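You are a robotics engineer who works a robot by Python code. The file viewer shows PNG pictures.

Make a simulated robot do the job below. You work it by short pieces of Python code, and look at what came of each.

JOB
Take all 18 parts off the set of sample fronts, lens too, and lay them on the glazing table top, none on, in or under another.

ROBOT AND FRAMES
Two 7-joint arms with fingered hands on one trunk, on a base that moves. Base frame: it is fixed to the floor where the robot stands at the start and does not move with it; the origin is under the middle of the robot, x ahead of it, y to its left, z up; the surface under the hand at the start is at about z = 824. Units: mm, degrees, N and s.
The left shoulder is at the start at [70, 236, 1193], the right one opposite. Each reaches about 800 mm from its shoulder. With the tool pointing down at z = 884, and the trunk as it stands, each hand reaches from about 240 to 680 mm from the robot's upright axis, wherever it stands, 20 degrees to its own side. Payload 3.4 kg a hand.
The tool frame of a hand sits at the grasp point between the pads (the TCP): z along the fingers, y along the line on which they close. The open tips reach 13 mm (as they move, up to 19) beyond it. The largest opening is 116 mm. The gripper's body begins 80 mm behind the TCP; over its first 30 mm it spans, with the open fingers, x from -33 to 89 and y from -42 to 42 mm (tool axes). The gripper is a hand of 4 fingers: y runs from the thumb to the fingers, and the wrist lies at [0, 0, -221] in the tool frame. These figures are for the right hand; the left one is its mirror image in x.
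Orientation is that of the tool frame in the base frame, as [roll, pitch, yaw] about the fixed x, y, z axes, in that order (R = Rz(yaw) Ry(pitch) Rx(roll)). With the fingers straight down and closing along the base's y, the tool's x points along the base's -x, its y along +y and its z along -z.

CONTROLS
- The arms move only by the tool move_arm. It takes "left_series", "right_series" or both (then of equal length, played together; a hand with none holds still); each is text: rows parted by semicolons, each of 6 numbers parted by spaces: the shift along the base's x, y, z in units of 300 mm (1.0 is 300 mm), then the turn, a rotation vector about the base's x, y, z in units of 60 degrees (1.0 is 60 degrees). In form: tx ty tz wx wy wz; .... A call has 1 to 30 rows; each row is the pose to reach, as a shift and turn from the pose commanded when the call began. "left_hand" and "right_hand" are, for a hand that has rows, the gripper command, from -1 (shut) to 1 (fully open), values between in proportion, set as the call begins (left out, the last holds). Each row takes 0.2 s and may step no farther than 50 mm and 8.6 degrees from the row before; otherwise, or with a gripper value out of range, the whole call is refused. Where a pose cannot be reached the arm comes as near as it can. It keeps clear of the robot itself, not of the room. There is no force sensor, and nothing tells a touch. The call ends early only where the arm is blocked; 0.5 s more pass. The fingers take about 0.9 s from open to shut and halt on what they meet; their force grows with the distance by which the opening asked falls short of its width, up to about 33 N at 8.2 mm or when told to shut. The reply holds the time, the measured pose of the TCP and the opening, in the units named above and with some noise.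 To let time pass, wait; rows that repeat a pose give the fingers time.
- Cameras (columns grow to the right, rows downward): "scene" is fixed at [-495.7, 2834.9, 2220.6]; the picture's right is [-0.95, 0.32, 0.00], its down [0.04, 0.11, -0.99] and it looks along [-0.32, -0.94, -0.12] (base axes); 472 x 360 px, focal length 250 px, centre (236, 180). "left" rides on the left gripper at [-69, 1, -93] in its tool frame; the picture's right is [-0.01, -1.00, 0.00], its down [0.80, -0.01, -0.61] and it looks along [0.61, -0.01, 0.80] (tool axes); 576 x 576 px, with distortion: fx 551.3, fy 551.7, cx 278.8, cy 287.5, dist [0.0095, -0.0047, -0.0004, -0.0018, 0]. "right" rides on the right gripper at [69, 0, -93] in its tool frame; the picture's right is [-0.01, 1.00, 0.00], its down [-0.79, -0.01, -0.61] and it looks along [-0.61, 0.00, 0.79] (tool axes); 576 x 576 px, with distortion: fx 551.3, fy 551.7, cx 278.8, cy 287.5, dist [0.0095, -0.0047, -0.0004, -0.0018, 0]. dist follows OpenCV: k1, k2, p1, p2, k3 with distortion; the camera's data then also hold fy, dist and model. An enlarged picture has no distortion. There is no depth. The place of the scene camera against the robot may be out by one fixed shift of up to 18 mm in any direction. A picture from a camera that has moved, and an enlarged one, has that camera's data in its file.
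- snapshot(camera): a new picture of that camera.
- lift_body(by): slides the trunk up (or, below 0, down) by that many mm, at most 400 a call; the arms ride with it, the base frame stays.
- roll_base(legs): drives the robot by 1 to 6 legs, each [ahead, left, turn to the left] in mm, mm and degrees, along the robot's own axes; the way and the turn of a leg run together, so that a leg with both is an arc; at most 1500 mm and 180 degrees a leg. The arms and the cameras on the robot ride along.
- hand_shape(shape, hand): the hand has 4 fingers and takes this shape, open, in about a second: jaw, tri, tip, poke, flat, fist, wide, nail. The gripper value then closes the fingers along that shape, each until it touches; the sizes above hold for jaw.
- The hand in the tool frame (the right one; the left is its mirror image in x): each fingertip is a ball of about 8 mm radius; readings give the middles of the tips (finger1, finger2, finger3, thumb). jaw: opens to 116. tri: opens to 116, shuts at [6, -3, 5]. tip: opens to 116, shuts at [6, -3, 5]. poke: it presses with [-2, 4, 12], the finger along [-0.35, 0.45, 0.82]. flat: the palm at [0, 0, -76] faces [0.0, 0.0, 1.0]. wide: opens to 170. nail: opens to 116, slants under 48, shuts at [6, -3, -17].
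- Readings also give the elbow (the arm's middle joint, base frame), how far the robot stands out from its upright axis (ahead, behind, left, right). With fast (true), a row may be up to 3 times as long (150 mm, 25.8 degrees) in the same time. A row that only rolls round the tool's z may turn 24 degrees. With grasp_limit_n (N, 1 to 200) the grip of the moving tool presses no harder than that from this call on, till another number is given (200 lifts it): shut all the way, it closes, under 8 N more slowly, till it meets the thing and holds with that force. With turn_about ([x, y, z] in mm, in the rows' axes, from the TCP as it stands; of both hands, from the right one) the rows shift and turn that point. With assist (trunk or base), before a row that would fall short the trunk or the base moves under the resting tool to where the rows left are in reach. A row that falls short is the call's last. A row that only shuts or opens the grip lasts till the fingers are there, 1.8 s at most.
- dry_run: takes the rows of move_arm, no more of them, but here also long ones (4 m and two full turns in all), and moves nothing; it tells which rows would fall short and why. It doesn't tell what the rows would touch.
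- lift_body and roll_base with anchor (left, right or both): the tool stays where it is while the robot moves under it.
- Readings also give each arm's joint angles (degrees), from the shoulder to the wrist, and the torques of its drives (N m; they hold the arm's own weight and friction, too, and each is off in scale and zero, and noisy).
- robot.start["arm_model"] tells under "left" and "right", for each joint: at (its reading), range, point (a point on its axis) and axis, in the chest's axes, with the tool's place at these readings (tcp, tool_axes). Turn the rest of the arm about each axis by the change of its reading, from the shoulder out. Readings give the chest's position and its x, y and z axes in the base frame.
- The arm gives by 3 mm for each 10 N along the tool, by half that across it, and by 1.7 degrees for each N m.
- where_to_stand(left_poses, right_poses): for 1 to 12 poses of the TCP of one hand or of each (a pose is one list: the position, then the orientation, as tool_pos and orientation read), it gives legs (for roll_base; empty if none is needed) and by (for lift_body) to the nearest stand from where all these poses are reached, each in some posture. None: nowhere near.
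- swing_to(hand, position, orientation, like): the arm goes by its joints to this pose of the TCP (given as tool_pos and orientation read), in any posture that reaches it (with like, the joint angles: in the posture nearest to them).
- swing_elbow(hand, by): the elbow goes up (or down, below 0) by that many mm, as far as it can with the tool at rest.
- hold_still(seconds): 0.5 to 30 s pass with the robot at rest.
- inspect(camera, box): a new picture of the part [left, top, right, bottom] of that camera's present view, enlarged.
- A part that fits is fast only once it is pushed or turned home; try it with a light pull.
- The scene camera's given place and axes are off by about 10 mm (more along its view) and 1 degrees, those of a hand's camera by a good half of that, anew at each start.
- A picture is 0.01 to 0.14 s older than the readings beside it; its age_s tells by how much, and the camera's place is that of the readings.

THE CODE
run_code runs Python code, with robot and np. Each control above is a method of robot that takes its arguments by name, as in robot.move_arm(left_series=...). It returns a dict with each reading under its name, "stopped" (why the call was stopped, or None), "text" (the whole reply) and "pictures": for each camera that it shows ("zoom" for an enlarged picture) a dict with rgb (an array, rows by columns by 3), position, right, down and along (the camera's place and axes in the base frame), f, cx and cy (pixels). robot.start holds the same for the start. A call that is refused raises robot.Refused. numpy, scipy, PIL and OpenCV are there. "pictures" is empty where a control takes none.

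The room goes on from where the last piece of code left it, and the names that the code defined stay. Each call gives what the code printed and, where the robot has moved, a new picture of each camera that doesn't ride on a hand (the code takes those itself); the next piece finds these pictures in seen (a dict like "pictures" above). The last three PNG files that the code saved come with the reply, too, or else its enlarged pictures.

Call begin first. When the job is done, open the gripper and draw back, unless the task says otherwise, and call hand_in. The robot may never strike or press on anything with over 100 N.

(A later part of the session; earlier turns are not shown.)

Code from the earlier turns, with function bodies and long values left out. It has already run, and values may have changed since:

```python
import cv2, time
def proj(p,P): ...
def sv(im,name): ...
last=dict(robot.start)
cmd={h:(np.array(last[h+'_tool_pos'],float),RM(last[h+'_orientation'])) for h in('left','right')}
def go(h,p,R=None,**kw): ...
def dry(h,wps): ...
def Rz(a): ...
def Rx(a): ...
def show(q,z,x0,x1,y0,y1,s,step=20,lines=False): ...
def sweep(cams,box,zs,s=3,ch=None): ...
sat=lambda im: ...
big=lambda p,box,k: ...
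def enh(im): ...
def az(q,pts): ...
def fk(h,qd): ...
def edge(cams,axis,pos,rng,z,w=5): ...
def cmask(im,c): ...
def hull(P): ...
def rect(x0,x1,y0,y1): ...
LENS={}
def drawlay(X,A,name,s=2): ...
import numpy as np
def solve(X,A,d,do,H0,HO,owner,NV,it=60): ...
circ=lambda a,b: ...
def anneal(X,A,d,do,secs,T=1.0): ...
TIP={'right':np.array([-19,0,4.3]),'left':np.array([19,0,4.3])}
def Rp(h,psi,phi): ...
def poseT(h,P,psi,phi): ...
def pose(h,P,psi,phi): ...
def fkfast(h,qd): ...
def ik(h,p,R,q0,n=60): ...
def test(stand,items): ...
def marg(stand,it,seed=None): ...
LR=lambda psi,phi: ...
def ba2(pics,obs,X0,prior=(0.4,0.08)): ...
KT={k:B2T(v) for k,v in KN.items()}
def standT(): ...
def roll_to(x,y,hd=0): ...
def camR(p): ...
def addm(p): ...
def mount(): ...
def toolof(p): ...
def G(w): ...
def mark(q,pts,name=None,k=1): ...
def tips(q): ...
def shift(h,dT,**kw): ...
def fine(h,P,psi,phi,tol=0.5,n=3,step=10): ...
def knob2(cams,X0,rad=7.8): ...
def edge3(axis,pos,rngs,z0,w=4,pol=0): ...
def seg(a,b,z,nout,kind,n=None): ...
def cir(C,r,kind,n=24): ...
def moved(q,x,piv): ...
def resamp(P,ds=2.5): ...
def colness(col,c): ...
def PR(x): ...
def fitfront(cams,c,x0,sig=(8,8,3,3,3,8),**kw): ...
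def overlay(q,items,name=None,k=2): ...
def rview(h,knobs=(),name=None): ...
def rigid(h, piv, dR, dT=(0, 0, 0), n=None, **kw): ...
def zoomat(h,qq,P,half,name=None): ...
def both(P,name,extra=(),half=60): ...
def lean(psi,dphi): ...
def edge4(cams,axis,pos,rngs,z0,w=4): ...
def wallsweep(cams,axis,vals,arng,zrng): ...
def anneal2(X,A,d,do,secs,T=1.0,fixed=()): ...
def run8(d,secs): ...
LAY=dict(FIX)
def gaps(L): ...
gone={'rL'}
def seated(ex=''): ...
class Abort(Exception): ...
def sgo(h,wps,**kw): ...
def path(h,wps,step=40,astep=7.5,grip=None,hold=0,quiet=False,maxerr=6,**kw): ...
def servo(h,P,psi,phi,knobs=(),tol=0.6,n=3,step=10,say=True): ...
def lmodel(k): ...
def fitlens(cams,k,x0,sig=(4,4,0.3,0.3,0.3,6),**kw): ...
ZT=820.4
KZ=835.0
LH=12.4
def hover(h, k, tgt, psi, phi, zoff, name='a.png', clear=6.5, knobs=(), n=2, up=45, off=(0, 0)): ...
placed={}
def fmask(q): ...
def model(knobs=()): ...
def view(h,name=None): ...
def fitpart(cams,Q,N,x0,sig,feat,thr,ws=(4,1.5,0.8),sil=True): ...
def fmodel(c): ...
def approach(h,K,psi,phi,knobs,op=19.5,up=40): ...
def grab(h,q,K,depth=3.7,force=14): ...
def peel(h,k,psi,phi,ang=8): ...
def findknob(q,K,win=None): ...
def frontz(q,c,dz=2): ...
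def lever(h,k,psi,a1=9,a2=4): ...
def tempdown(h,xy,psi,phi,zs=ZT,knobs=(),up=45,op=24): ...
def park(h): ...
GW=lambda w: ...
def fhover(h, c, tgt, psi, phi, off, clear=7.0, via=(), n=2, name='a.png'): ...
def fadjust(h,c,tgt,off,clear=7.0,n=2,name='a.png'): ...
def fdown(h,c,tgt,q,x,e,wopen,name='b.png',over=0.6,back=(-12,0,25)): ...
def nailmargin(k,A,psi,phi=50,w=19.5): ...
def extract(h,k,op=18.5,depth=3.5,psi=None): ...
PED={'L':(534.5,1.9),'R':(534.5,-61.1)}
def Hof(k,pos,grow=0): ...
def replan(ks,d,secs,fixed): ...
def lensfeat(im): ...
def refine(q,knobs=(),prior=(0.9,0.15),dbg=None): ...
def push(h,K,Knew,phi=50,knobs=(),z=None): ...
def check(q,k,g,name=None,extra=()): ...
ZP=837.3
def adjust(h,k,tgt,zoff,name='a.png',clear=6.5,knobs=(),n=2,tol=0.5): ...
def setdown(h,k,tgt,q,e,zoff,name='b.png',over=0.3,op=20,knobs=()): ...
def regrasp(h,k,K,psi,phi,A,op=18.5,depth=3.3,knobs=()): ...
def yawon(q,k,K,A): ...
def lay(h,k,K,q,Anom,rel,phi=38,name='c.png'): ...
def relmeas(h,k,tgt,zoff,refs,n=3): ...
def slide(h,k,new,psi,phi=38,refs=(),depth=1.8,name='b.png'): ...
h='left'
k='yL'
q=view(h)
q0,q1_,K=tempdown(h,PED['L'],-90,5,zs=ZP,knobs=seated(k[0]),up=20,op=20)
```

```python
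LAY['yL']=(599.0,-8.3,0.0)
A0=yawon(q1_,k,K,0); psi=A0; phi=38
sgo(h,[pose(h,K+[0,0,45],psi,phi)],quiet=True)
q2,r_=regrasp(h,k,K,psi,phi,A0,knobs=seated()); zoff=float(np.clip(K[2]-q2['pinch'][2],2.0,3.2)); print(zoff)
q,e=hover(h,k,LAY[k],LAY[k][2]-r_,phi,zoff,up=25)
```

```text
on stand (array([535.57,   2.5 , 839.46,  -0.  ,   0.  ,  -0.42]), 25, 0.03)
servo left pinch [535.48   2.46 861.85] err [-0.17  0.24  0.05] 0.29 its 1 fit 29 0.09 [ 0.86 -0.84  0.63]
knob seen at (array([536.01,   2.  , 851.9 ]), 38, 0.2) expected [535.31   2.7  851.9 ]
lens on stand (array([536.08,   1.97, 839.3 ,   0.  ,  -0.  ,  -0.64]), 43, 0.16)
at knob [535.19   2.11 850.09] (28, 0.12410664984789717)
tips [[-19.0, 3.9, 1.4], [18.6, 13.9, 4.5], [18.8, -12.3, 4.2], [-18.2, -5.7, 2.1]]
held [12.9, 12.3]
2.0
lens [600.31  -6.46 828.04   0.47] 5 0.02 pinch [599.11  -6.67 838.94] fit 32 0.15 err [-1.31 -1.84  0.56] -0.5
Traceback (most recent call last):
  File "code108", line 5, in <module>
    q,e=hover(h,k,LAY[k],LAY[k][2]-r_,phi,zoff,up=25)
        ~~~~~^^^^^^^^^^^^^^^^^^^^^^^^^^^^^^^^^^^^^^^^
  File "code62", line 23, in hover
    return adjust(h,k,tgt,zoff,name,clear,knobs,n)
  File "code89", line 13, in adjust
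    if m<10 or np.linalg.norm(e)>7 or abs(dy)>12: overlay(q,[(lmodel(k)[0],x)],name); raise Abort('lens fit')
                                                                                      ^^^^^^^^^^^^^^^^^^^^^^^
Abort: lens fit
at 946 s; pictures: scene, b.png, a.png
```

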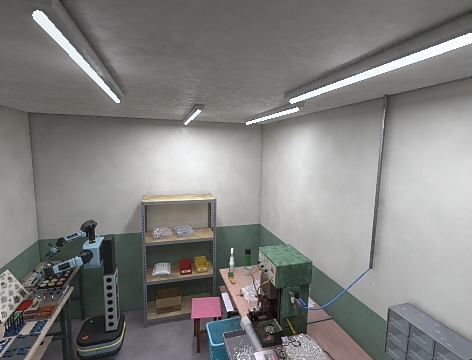

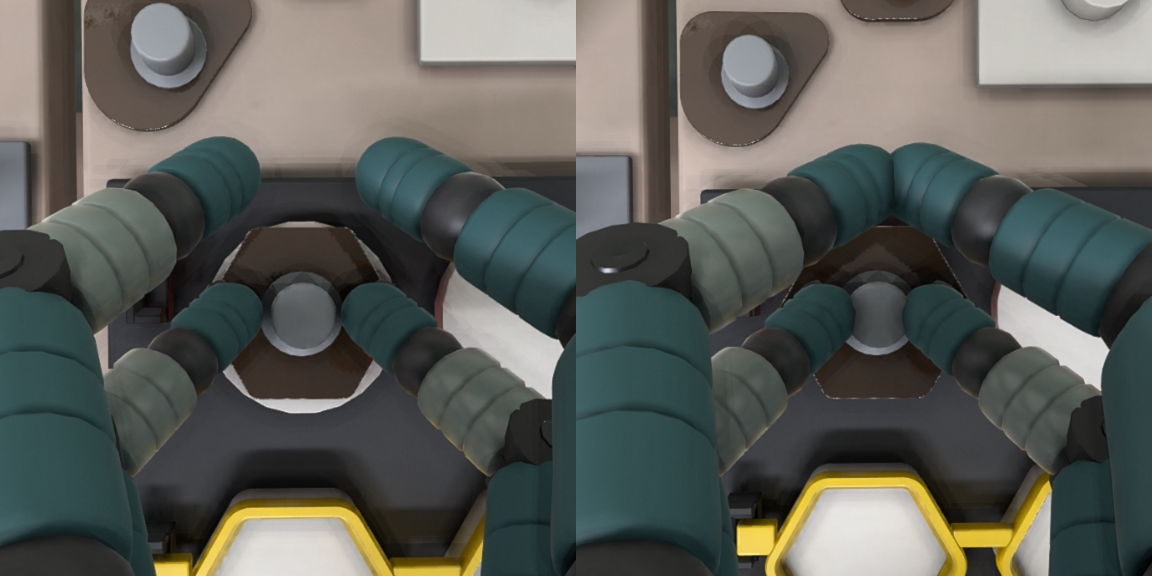

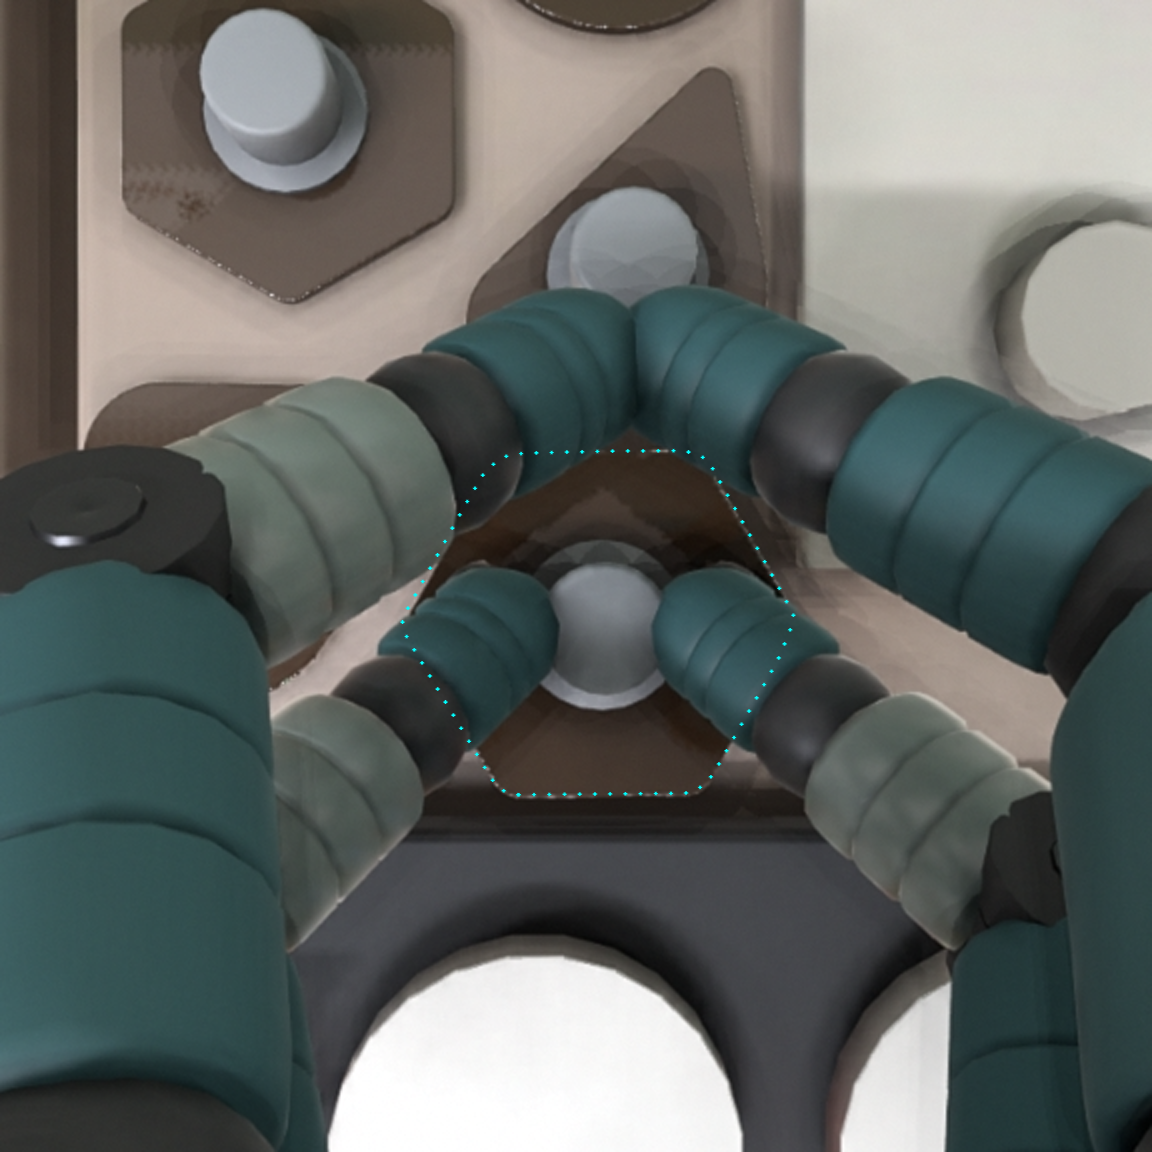

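```python
q=rview(h); q=setdown(h,k,LAY[k],q,np.array([-1.0,-1.7,0]),2.1,over=0.1)
L=dict(LAY); L.update(placed); print([g for g in gaps(L) if g[0]<7])
```

```text
down [598.34  -8.13 832.08] aim 832.9
yL at [599.52  -8.69  -0.05] (53, 0.28) (41, 0.10583550593860636)
[(0.7, 'oL', 'edge'), (1.3, 'p', 'edge'), (1.5, 'gL', 'board'), (1.5, 'gR', 'board'), (1.5, 'rR', 'edge'), (2.3, 'bL', 'board'), (2.3, 'bR', 'board'), (2.5, 'o', 'board'), (2.5, 'r', 'board'), (2.5, 'rL', 'board'), (2.5, 'y', 'board'), (2.9, 'yL', 'board'), (4.7, 'y', 'r'), (6.0, 'g', 'b'), (6.0, 'o', 'y'), (6.0, 'p', 'o'), (6.4, 'pL', 'oR'), (6.4, 'yR', 'rR')]
at 953 s; pictures: scene, b.png
```

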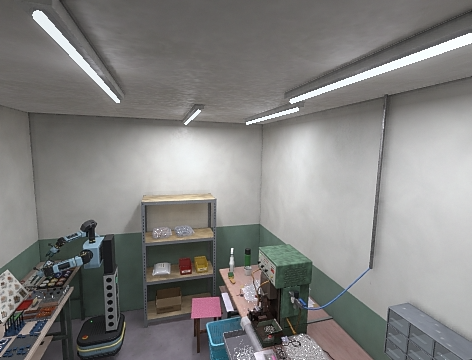

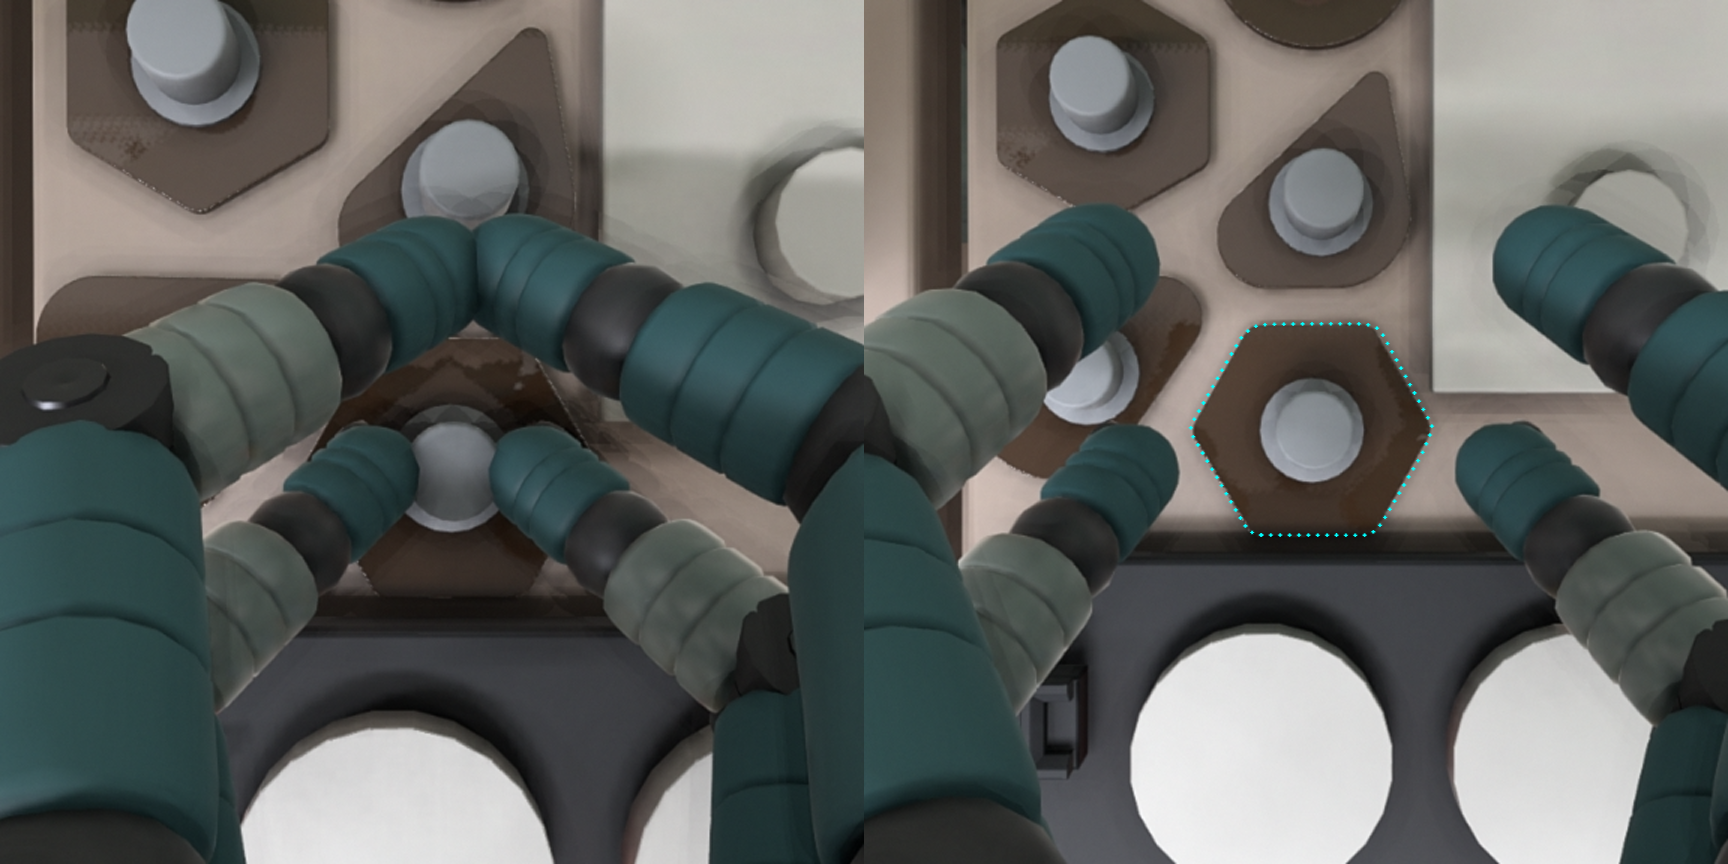

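```python
h='left'; sgo(h,[pose(h,[585,-8,910],0,30)],quiet=True)
def dd(h,w): return dry(h,w).split('\n')[0][:200]
for k in ['bL','gL','bR','gR']:
    psi=-90 if k[1]=='L' else 90
    for hh in('left','right'):
        print(k,hh,dd(hh,[pose(hh,KT[k]+[20,0,80],psi/2,15),pose(hh,KT[k]+[0,0,40],psi,5),pose(hh,KT[k]-[0,0,4],psi,5),pose(hh,KT[k]-[0,0,4],psi,-9),pose(hh,KT[k]+[0,0,40],psi,5),pose(hh,[*PED[k[1]],850],psi,5)]))
for k in ['bL','gR']:
    for hh in('left','right'):
        print(k,hh,dd(hh,[pose(hh,[*PED['R'],890],0,38),pose(hh,[*PED['R'],849],0,38),pose(hh,[*PED['R'],890],0,38),pose(hh,[*LAY[k][:2],880],0,38),pose(hh,[*LAY[k][:2],832],0,38)]))
```

```text
bL left every row is in reach
bL right right hand would fall short: row 6 (row 6: the arm would meet the other arm; short by 94.0 mm and 0.0 degrees; the last pose is in reach with the trunk moved by 150.0 mm; with assist the robot looks f
gL left left hand would fall short: row 4, 5 (row 4: joint 2 at its end (1 is at the shoulder); short by 5.0 mm and 15.0 degrees; another posture of the arm reaches the last pose; with assist the robot looks 
gL right right hand would fall short: row 6 (row 6: the arm would meet the other arm; short by 81.0 mm and 0.0 degrees; the last pose is in reach with the trunk moved by 150.0 mm; with assist the robot looks f
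bR left left hand would fall short: row 1, 2, 3, 4, 5 (row 1: joint 2 at its end (1 is at the shoulder); short by 48.0 mm and 10.0 degrees; another posture of the arm reaches the last pose; with assist the ro
bR right right hand would fall short: row 6 (row 6: the arm would meet the other arm; short by 20.0 mm and 0.0 degrees; the last pose is in reach with the trunk moved by -300.0 mm; with assist the robot looks 
gR left left hand would fall short: row 1, 2, 3, 4, 5, 6 (row 1: joint 2 at its end (1 is at the shoulder); short by 70.0 mm and 15.0 degrees; another posture of the arm reaches the last pose; with assist the
gR right right hand would fall short: row 6 (row 6: the arm would meet the other arm; short by 18.0 mm and 0.0 degrees; the last pose is in reach with the trunk moved by -300.0 mm; with assist the robot looks 
bL left left hand would fall short: row 4, 5 (row 4: joint 2 at its end (1 is at the shoulder); short by 105.0 mm and 0.0 degrees; no clear posture reaches the last pose from here; it does with the base 0.0 m
bL right every row is in reach
gR left left hand would fall short: row 4, 5 (row 4: joint 2 at its end (1 is at the shoulder); short by 275.0 mm and 0.0 degrees; no clear posture reaches the last pose from here; it does with the base 0.0 m
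gR right every row is in reach
at 953 s; pictures: scene
```

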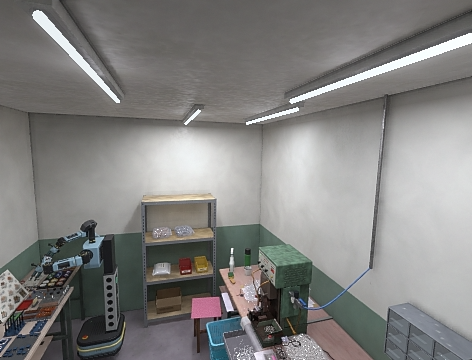

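```python
park('left')
h='right';k='gR'
sgo(h,[pose(h,KT[k]+[20,-20,90],45,15),pose(h,KT[k]+[0,0,50],90,5)],grip=G(15.5)); print(last['stands out'])
q,d=approach(h,KT[k],90,5,seated(k[0]),op=15.5); mark(q,tips(q)+[(KT[k],7.8)],'a.png',1.5); print(last['right_fingertips'],last['stands out'])
```

```text
right [525.0, -242.3, 907.6] [180.0, -4.7, 87.3] w 15.7 q [100.4, 44.1, -107.4, 94.9, -80.2, 75.6, -131.6] t 958.7
[559.0, 263.0, 538.0, 479.0]
servo right pinch [ 534.95 -235.93  863.84] err [-0.45 -0.09  0.01] 0.17 its 1 fit 30 0.11 [0.06 0.14 0.41]
knob seen at (array([ 534.49, -236.24,  853.84]), 33, 0.1) expected [ 534.51 -236.02  853.84]
[[18.8, 16.0, 5.3], [-19.3, 15.4, 3.8], [-18.4, -15.3, 4.3], [18.9, -15.9, 4.8]] [558.0, 263.0, 538.0, 478.0]
at 962 s; pictures: scene, a.png
```

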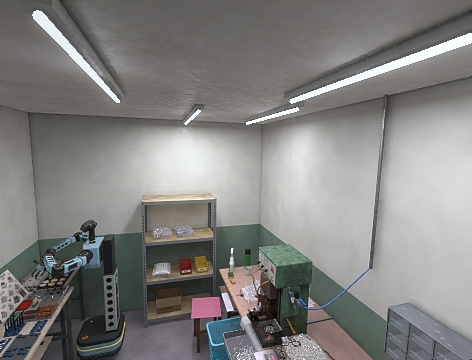

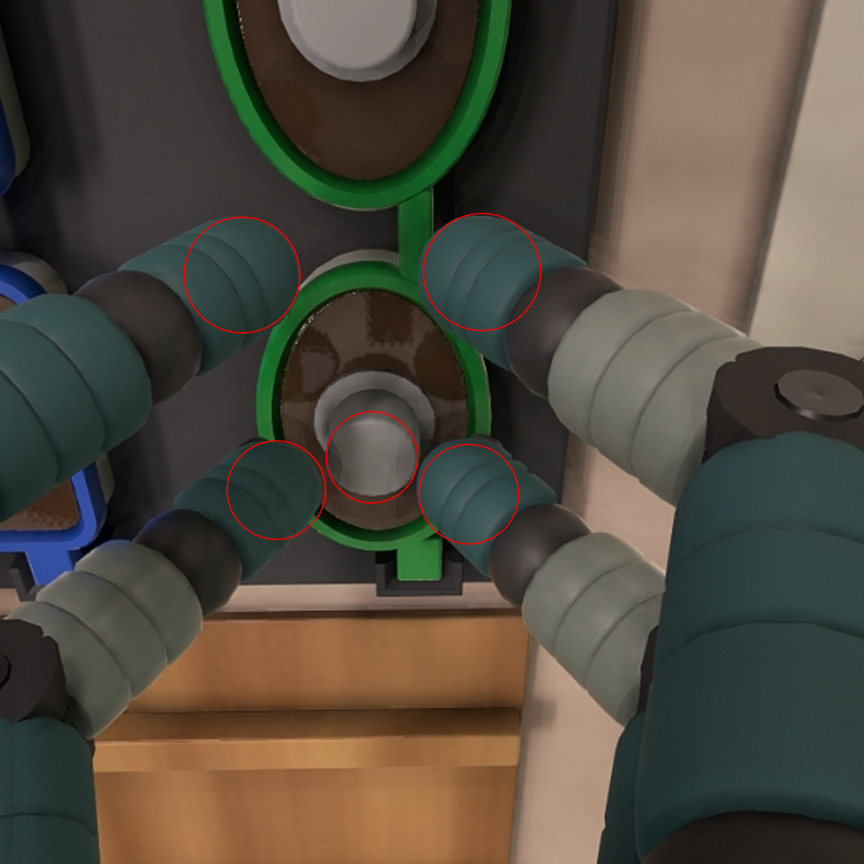

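```python
psi=90
q0=grab(h,q,(d['P']+KT[k])/2,depth=3.2)
qa,qb,x=lever(h,k,psi); sv(np.hstack([q0['rgb'],qa['rgb'],qb['rgb']]),'a.png')
```

```text
at knob [ 534.05 -235.47  851.9 ] (29, 0.11509457363937022)
tips [[19.5, 3.2, 0.8], [-19.1, 13.7, 4.0], [-19.6, -11.3, 4.0], [18.3, -6.6, 0.6]]
levered [ 531.49 -236.62  855.51] [[18.6, 2.7, 0.0], [-19.0, 12.4, 3.5], [-18.7, -11.3, 2.4], [19.1, -4.3, 0.8]]
pinch [ 534.12 -236.47  858.11] (16, 0.08364409068387998) front (array([ 534.63, -202.92,  841.36,   -0.39,   -0.01,   -0.03]), 29, 0.04)
at 974 s; pictures: scene, a.png
```

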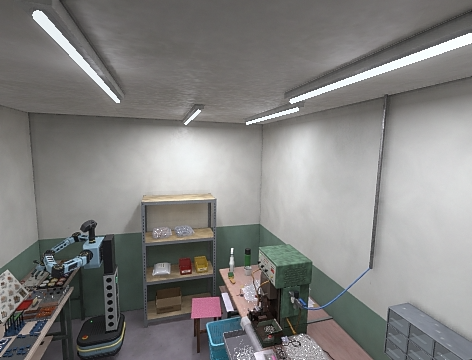

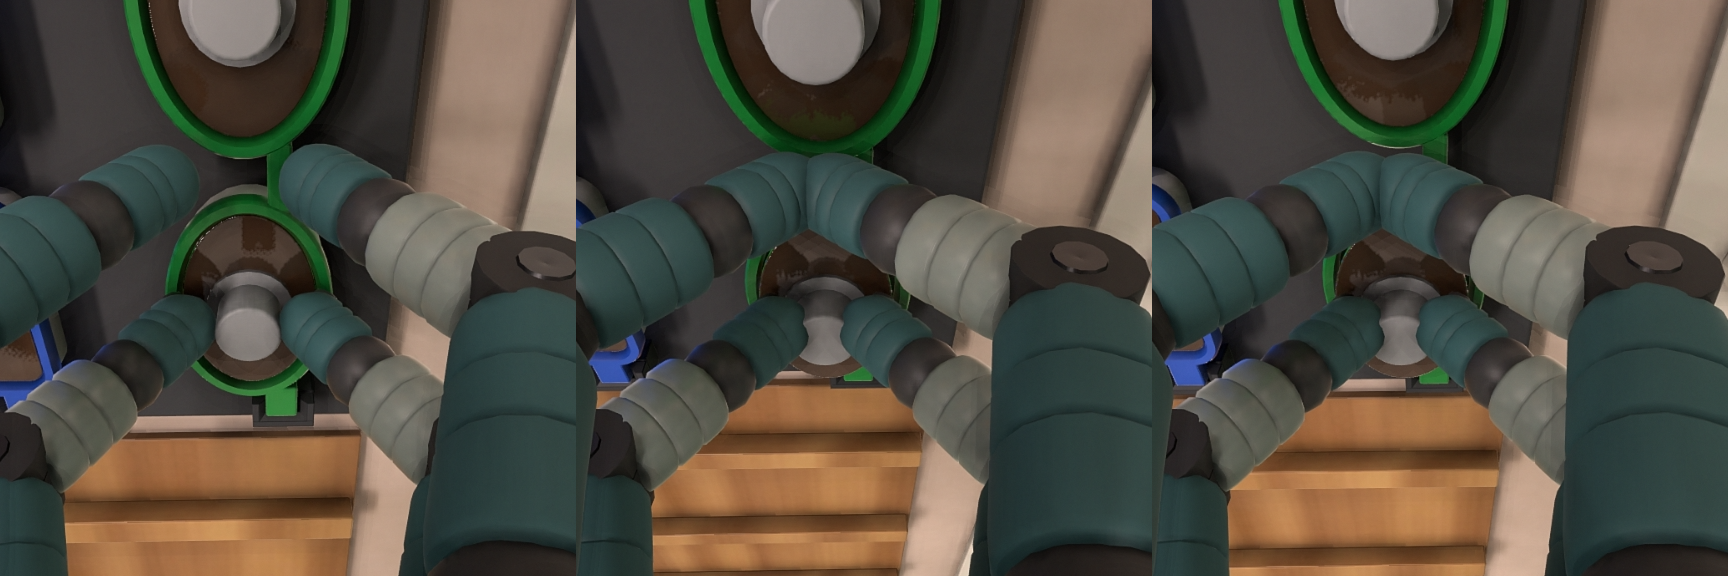

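```python
gone.add(k); rigid(h,TIP[h],lean(psi,7),[0,0,12],n=3); shift(h,[0,0,20],step=15)
q=rview(h,seated()); print(frontz(q,'g'))
q0,q1_,K=tempdown(h,PED['R'],90,5,zs=ZP,knobs=seated(),up=20,op=20)
sv(np.hstack([q['rgb'],q0['rgb'],q1_['rgb']]),'a.png'); print(K, yawon(q1_,k,K,0))
```

```text
(array([ 534.27, -202.17,  840.96,   -0.15,   -0.  ,   -0.19]), 22, 0.04)
down [535.44 -59.5  849.15] aim 849.1999999999999 (16, 0.09413848207330952)
knob at {'P': array([536.74, -63.02, 851.9 ]), 'r': 35, 'sd': 0.08}
on stand (array([537.08, -62.88, 839.36,   0.  ,  -0.  ,  -1.14]), 28, 0.14)
[536.74 -63.02 851.9 ] -1.1372953518673996
at 988 s; pictures: scene, a.png
```

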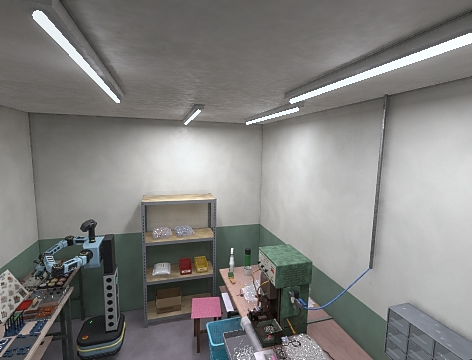

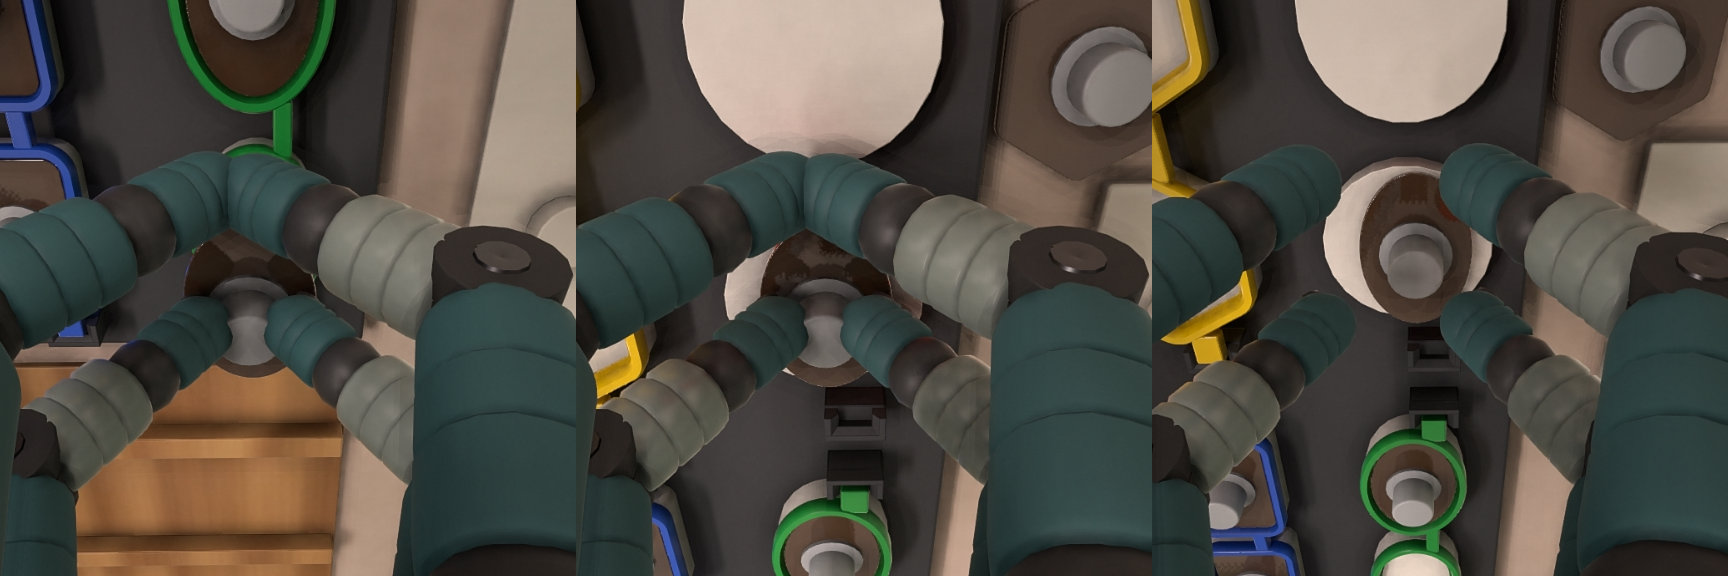

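```python
def adjust(h,k,tgt,zoff,name='a.png',clear=6.5,knobs=(),n=2,tol=0.5,mmin=5):
    for i in range(n+1):
        q=rview(h,knobs); fw=q['RT'][:,2]*[1,1,0]; fw/=np.linalg.norm(fw); best=None
        for b_ in(0.5,-2.5,-5.5):
            d=findknob(q,q['pinch']+fw*b_+[0,0,zoff]); P=d['P'] if d else q['pinch']+fw*b_
            c=fitlens([q],k,[P[0],P[1],q['pinch'][2]+zoff-LH-0.5,0,0,tgt[2]],sig=(1.5,1.5,0.7,0.5,0.5,4),ws=(2.5,1.5,0.8))
            if best is None or c[1]*(0.5-c[2])>best[1]*(0.5-best[2]): best=c
        x,m,r_=best
        e=np.array([tgt[0]-x[0],tgt[1]-x[1],KZ-zoff+clear-q['pinch'][2]]); dy=0 if k[0]=='r' else tgt[2]-x[5]
        print('lens',x[[0,1,2,5]],m,r_,'pinch',q['pinch'],'fit',q['fit'][0],round(q['fit'][1],2),'err',e,round(dy,1))
        if m<mmin or np.linalg.norm(e)>7 or abs(dy)>12: overlay(q,[(lmodel(k)[0],x)],name); raise Abort('lens fit')
        if (np.linalg.norm(e[:2])<tol and abs(dy)<1.5) or i==n: break
        rigid(h,TIP[h],Rz(dy if abs(dy)>1 else 0),[e[0]*.75,e[1]*.75,e[2]*.7 if abs(e[2])>1.2 else 0])
    overlay(q,[(lmodel(k)[0],x)],name,k=1.5); return q,e
def carry(h,k,K,q1_,phi=38):
    A0=yawon(q1_,k,K,0); psi=A0
    sgo(h,[pose(h,K+[0,0,45],psi,phi)],quiet=True)
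    q2,r_=regrasp(h,k,K,psi,phi,A0,knobs=seated()); zoff=float(np.clip(K[2]-q2['pinch'][2],1.8,3.2)); print('zoff',zoff,'rel',r_)
    shift(h,[0,0,15],step=15); t=LAY[k]
    sgo(h,[pose(h,[t[0]-5,-200,890],t[2]-r_,phi),pose(h,[t[0],t[1],885],t[2]-r_,phi)],step=25,quiet=True)
    q,e=hover(h,k,t,t[2]-r_,phi,zoff,up=25,clear=7.5,knobs=seated()); print(last['stands out']); return q,e,zoff
q,e,zoff=carry(h,k,K,q1_)
```

```text
on stand (array([537.08, -62.88, 839.36,   0.  ,  -0.  ,  -1.14]), 28, 0.14)
servo right pinch [537.26 -63.38 862.85] err [-0.52  0.36 -0.95] 0.32 its 2 fit 43 0.09 [ 0.58  0.39 -0.44]
knob seen at (array([536.92, -62.3 , 851.9 ]), 36, 0.2) expected [536.74 -63.02 851.9 ]
lens on stand (array([536.99, -62.32, 839.32,  -0.  ,  -0.  ,  -0.88]), 39, 0.23)
at knob [536.33 -62.24 850.25] (24, 0.11686975409955203)
tips [[19.3, 3.9, 0.9], [-19.3, 13.7, 4.0], [-19.0, -13.1, 4.3], [18.5, -7.0, 1.7]]
held [13.7, 13.1]
zoff 1.8 rel 0.2549292633311644
lens [ 591.6  -494.55  828.84    0.6 ] 15 0.1 pinch [ 589.47 -494.78  839.9 ] fit 12 0.31 err [-2.7  -1.45  0.8 ] -0.6
lens [ 589.43 -496.33  829.02    0.5 ] 16 0.09 pinch [ 587.27 -496.43  839.9 ] fit 13 0.38 err [-0.53  0.33  0.8 ] -0.5
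lens [ 589.37 -496.36  829.      0.55] 16 0.08 pinch [ 587.21 -496.46  839.89] fit 13 0.26 err [-0.47  0.36  0.81] -0.6
[596.0, 263.0, 537.0, 558.0]
at 1016 s; pictures: scene, b.png, a.png
```

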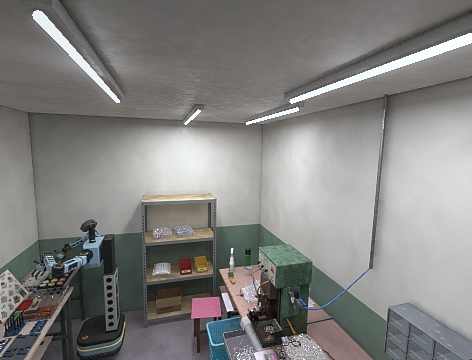

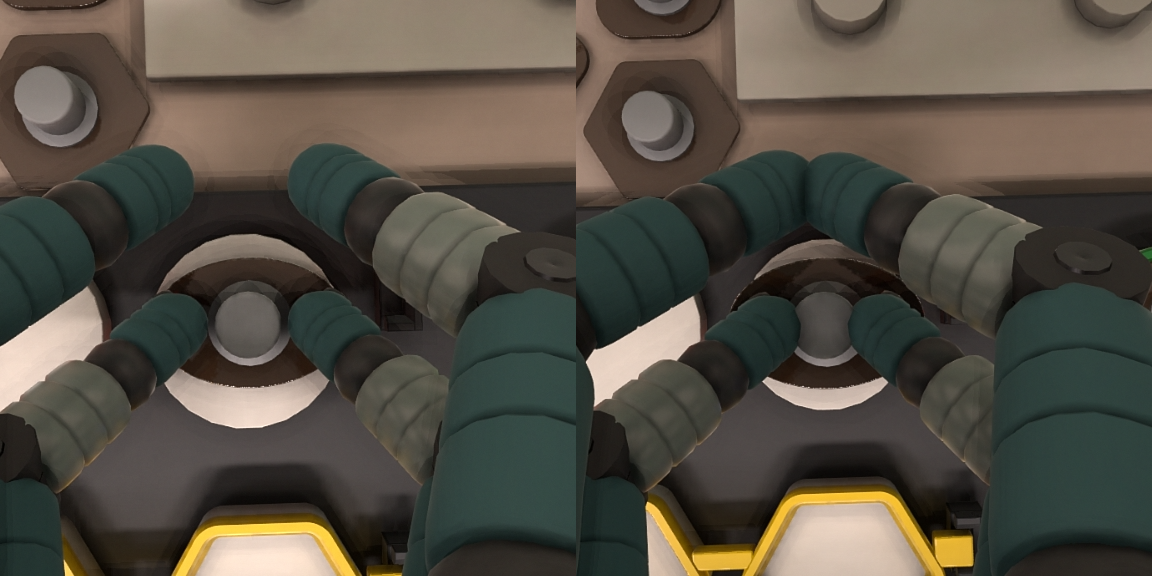

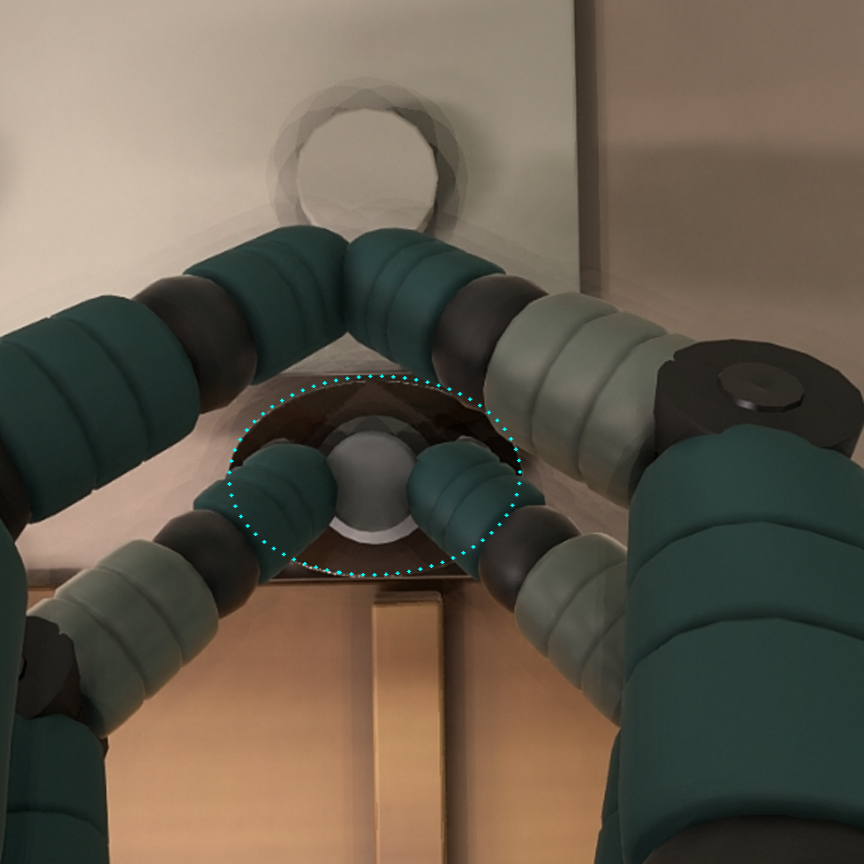

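```python
def stripview(q,y0,x=None,k_=None,name='a.png'):
    xs=np.arange(560,620,0.1); ys=np.arange(y0+40,y0-40,-0.1)
    X,Y=np.meshgrid(xs[::-1],ys,indexing='ij'); P=np.stack([X,Y,np.full_like(X,824.5)],-1).reshape(-1,3)
    uv=proj(q,P).astype(np.float32).reshape(X.shape+(2,)); im=cv2.remap(np.asarray(q['rgb']).astype(np.uint8),uv[...,0],uv[...,1],cv2.INTER_CUBIC)
    im=np.clip(255*(im/255.)**0.6,0,255).astype(np.uint8)
    for xx in(607.6,570.2):
        r=int(round((xs[-1]-xx)*10)); im[r,::6]=(255,0,0)
    if x is not None:
        Q=np.c_[LENS[k_],np.zeros(len(LENS[k_]))]@Rz(x[2]).T+[x[0],x[1],0]
        for p in Q: cv2.circle(im,(int((ys[0]-p[1])*10),int((xs[-1]-p[0])*10)),1,(0,255,255),-1)
    sv(cv2.resize(im,None,fx=1.5,fy=1.5),name)
stripview(q,-496,(589.37,-496.36,0.55),k)
```

```text
at 1016 s; pictures: a.png
```

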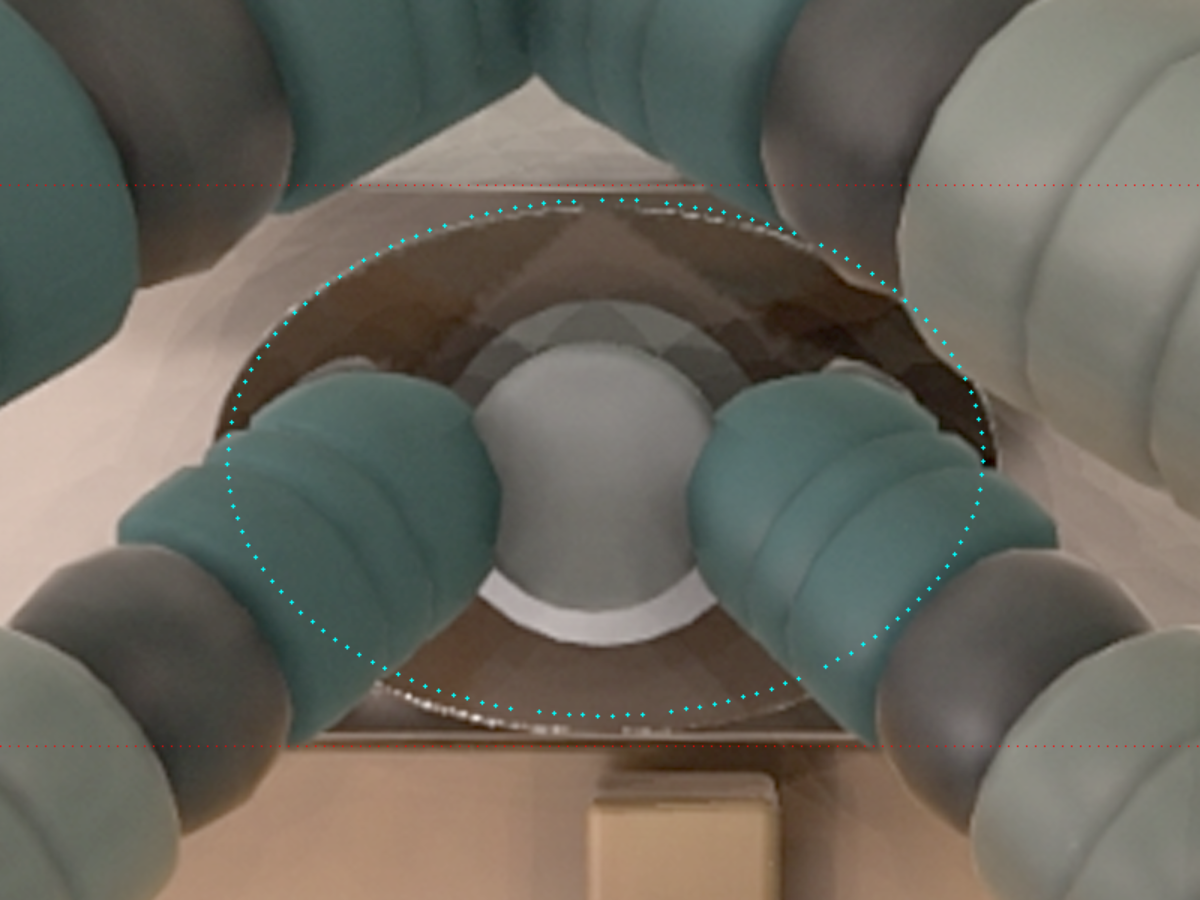

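```python
shift(h,[0,0,KZ-zoff-0.1-q['pinch'][2]],step=1.5,hold=1); q0=rview(h); print(q0['pinch'],KZ-zoff,q0['fit'][:2])
x=fitlens([q0],k,[q0['pinch'][0]+2,q0['pinch'][1],ZT+2,0,0,0.5],sig=(1.5,1.5,0.7,0.5,0.5,4),ws=(2.5,1.5,0.8)); print(x)
stripview(q0,-496,x[0][[0,1,5]],k)
```

```text
[ 586.4  -496.01  832.27] 833.2 (15, 0.36626142799795375)
(array([ 588.71, -496.14,  822.37,   -0.  ,   -0.  ,    1.05]), 9, 0.02)
at 1017 s; pictures: scene, a.png
```

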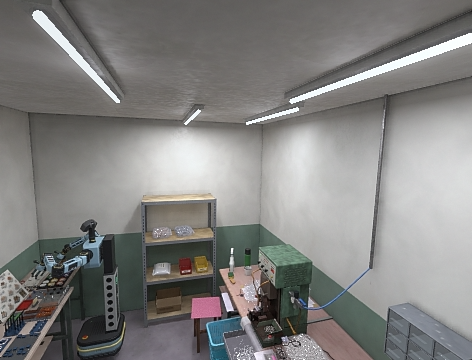

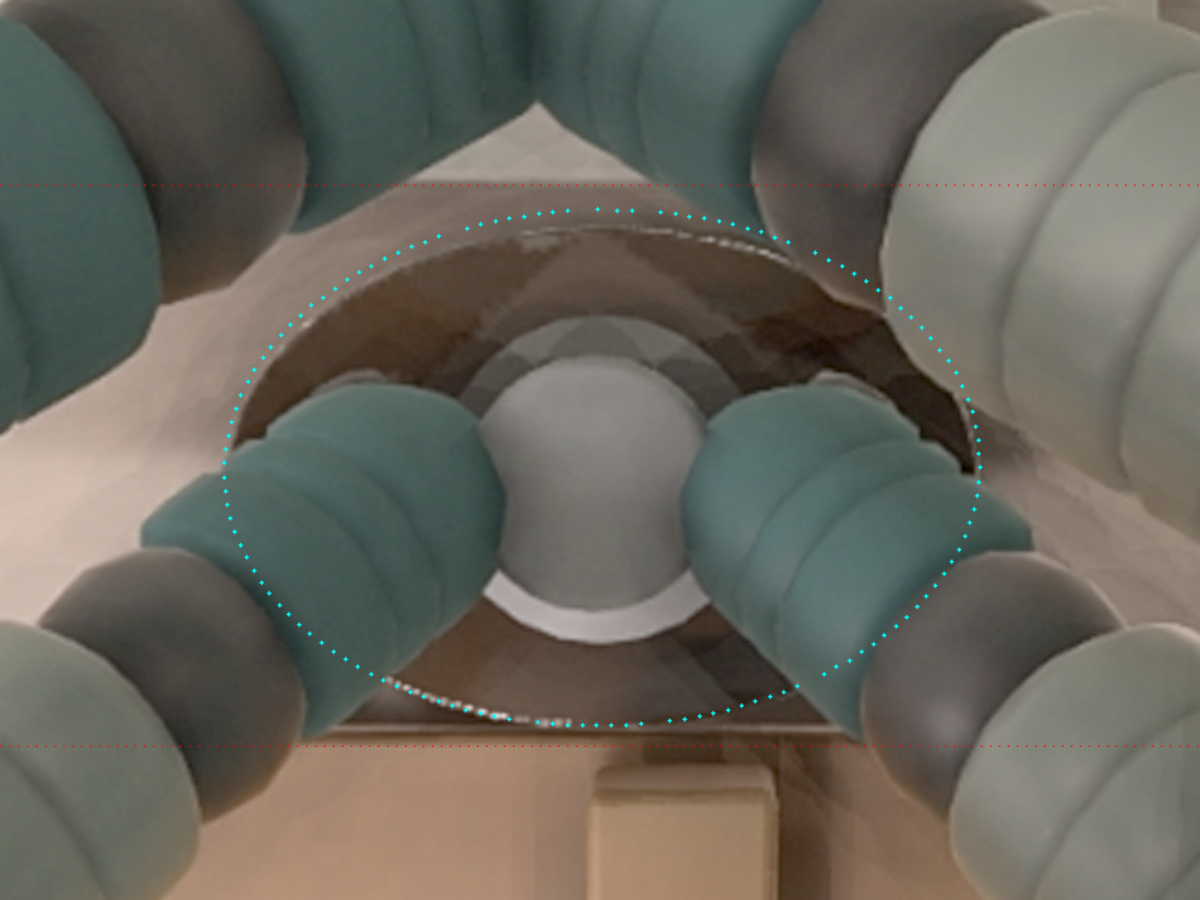

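```python
def release(h,k,name='b.png',op=20):
    q0=rview(h); go(h,cmd[h][0],grip=G(op),hold=1,quiet=True)
    shift(h,[0,0,10],step=3); fw=q0['RT'][:,2]*[1,1,0]; shift(h,np.array([0,0,22])-fw*10,step=12); go(h,cmd[h][0],grip=G(60),quiet=True); q=rview(h,seated())
    check(q,k,LAY[k]); stripview(q,LAY[k][1],placed[k],k,name); return q
shift(h,[1.4,0,0.7],step=1.5,hold=1); q0=rview(h); print(q0['pinch']); q=release(h,k); sv(q['rgb'],'a.png')
```

```text
[ 587.47 -495.78  832.79]
gR at [ 590.02 -495.36    4.24] (48, 0.12) (38, 0.24386576148633107)
at 1024 s; pictures: scene, b.png, a.png
```

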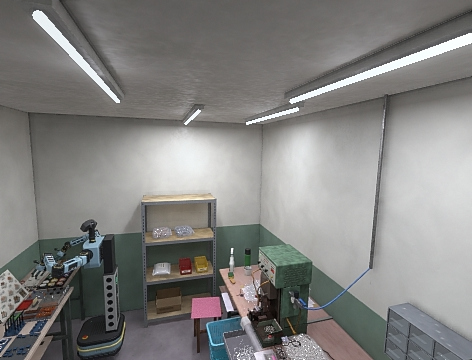

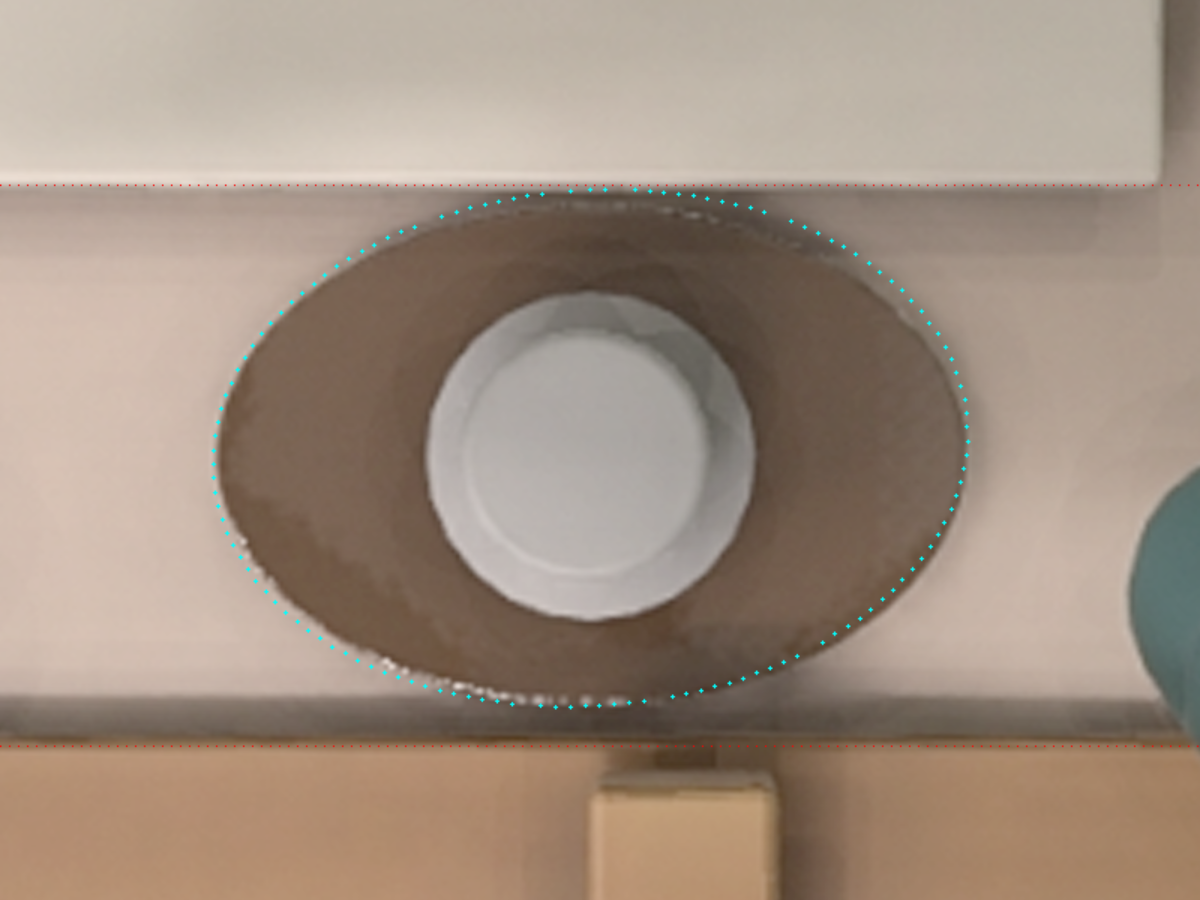

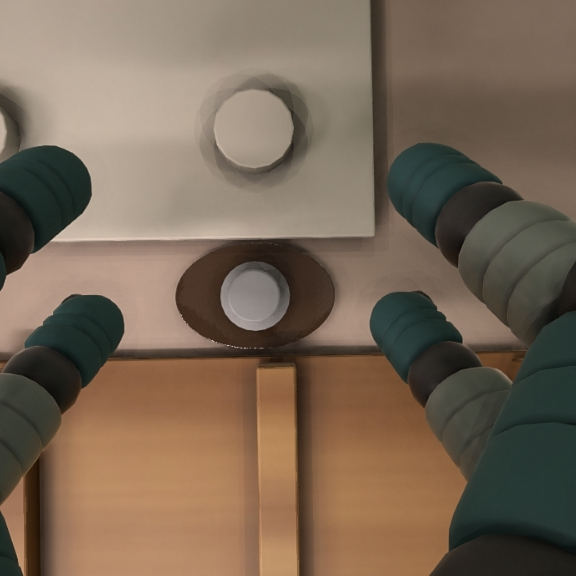

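```python
k='bR'
sgo(h,[pose(h,[575,-480,910],10,30),pose(h,KT[k]+[40,-60,80],55,15),pose(h,KT[k]+[0,0,50],90,5)],grip=G(15.5)); print(last['stands out'])
extract(h,k,op=15.5,depth=3.2)
```

```text
right [449.9, -235.7, 907.7] [-179.9, -4.8, 87.4] w 16.1 q [103.2, 53.5, -110.3, 114.9, -84.5, 73.8, -121.0] t 1027.8
[525.0, 263.0, 538.0, 510.0]
servo right pinch [ 459.39 -234.96  863.92] err [ 1.15 -0.55 -0.05] 0.23 its 2 fit 0 0 [0. 0. 0.]
knob seen at (array([ 459.65, -235.59,  853.88]), 33, 0.1) expected [ 460.54 -235.51  853.88]
at knob [ 460.61 -236.04  852.03] (8, 0.06688661245509858)
tips [[19.4, 4.0, -0.1], [-19.4, 12.5, 4.3], [-18.8, -13.2, 4.1], [19.1, -7.4, 0.8]]
levered [ 460.26 -236.4   855.46] [[19.4, 4.0, -0.1], [-19.4, 12.5, 4.3], [-18.8, -13.2, 4.1], [19.1, -7.4, 0.8]]
pinch [ 461.86 -235.76  858.02] (0, 0) front (array([ 460.53, -202.87,  840.36,   -0.89,   -0.06,    0.22]), 31, 0.05)
at 1051 s; pictures: scene, a.png
```

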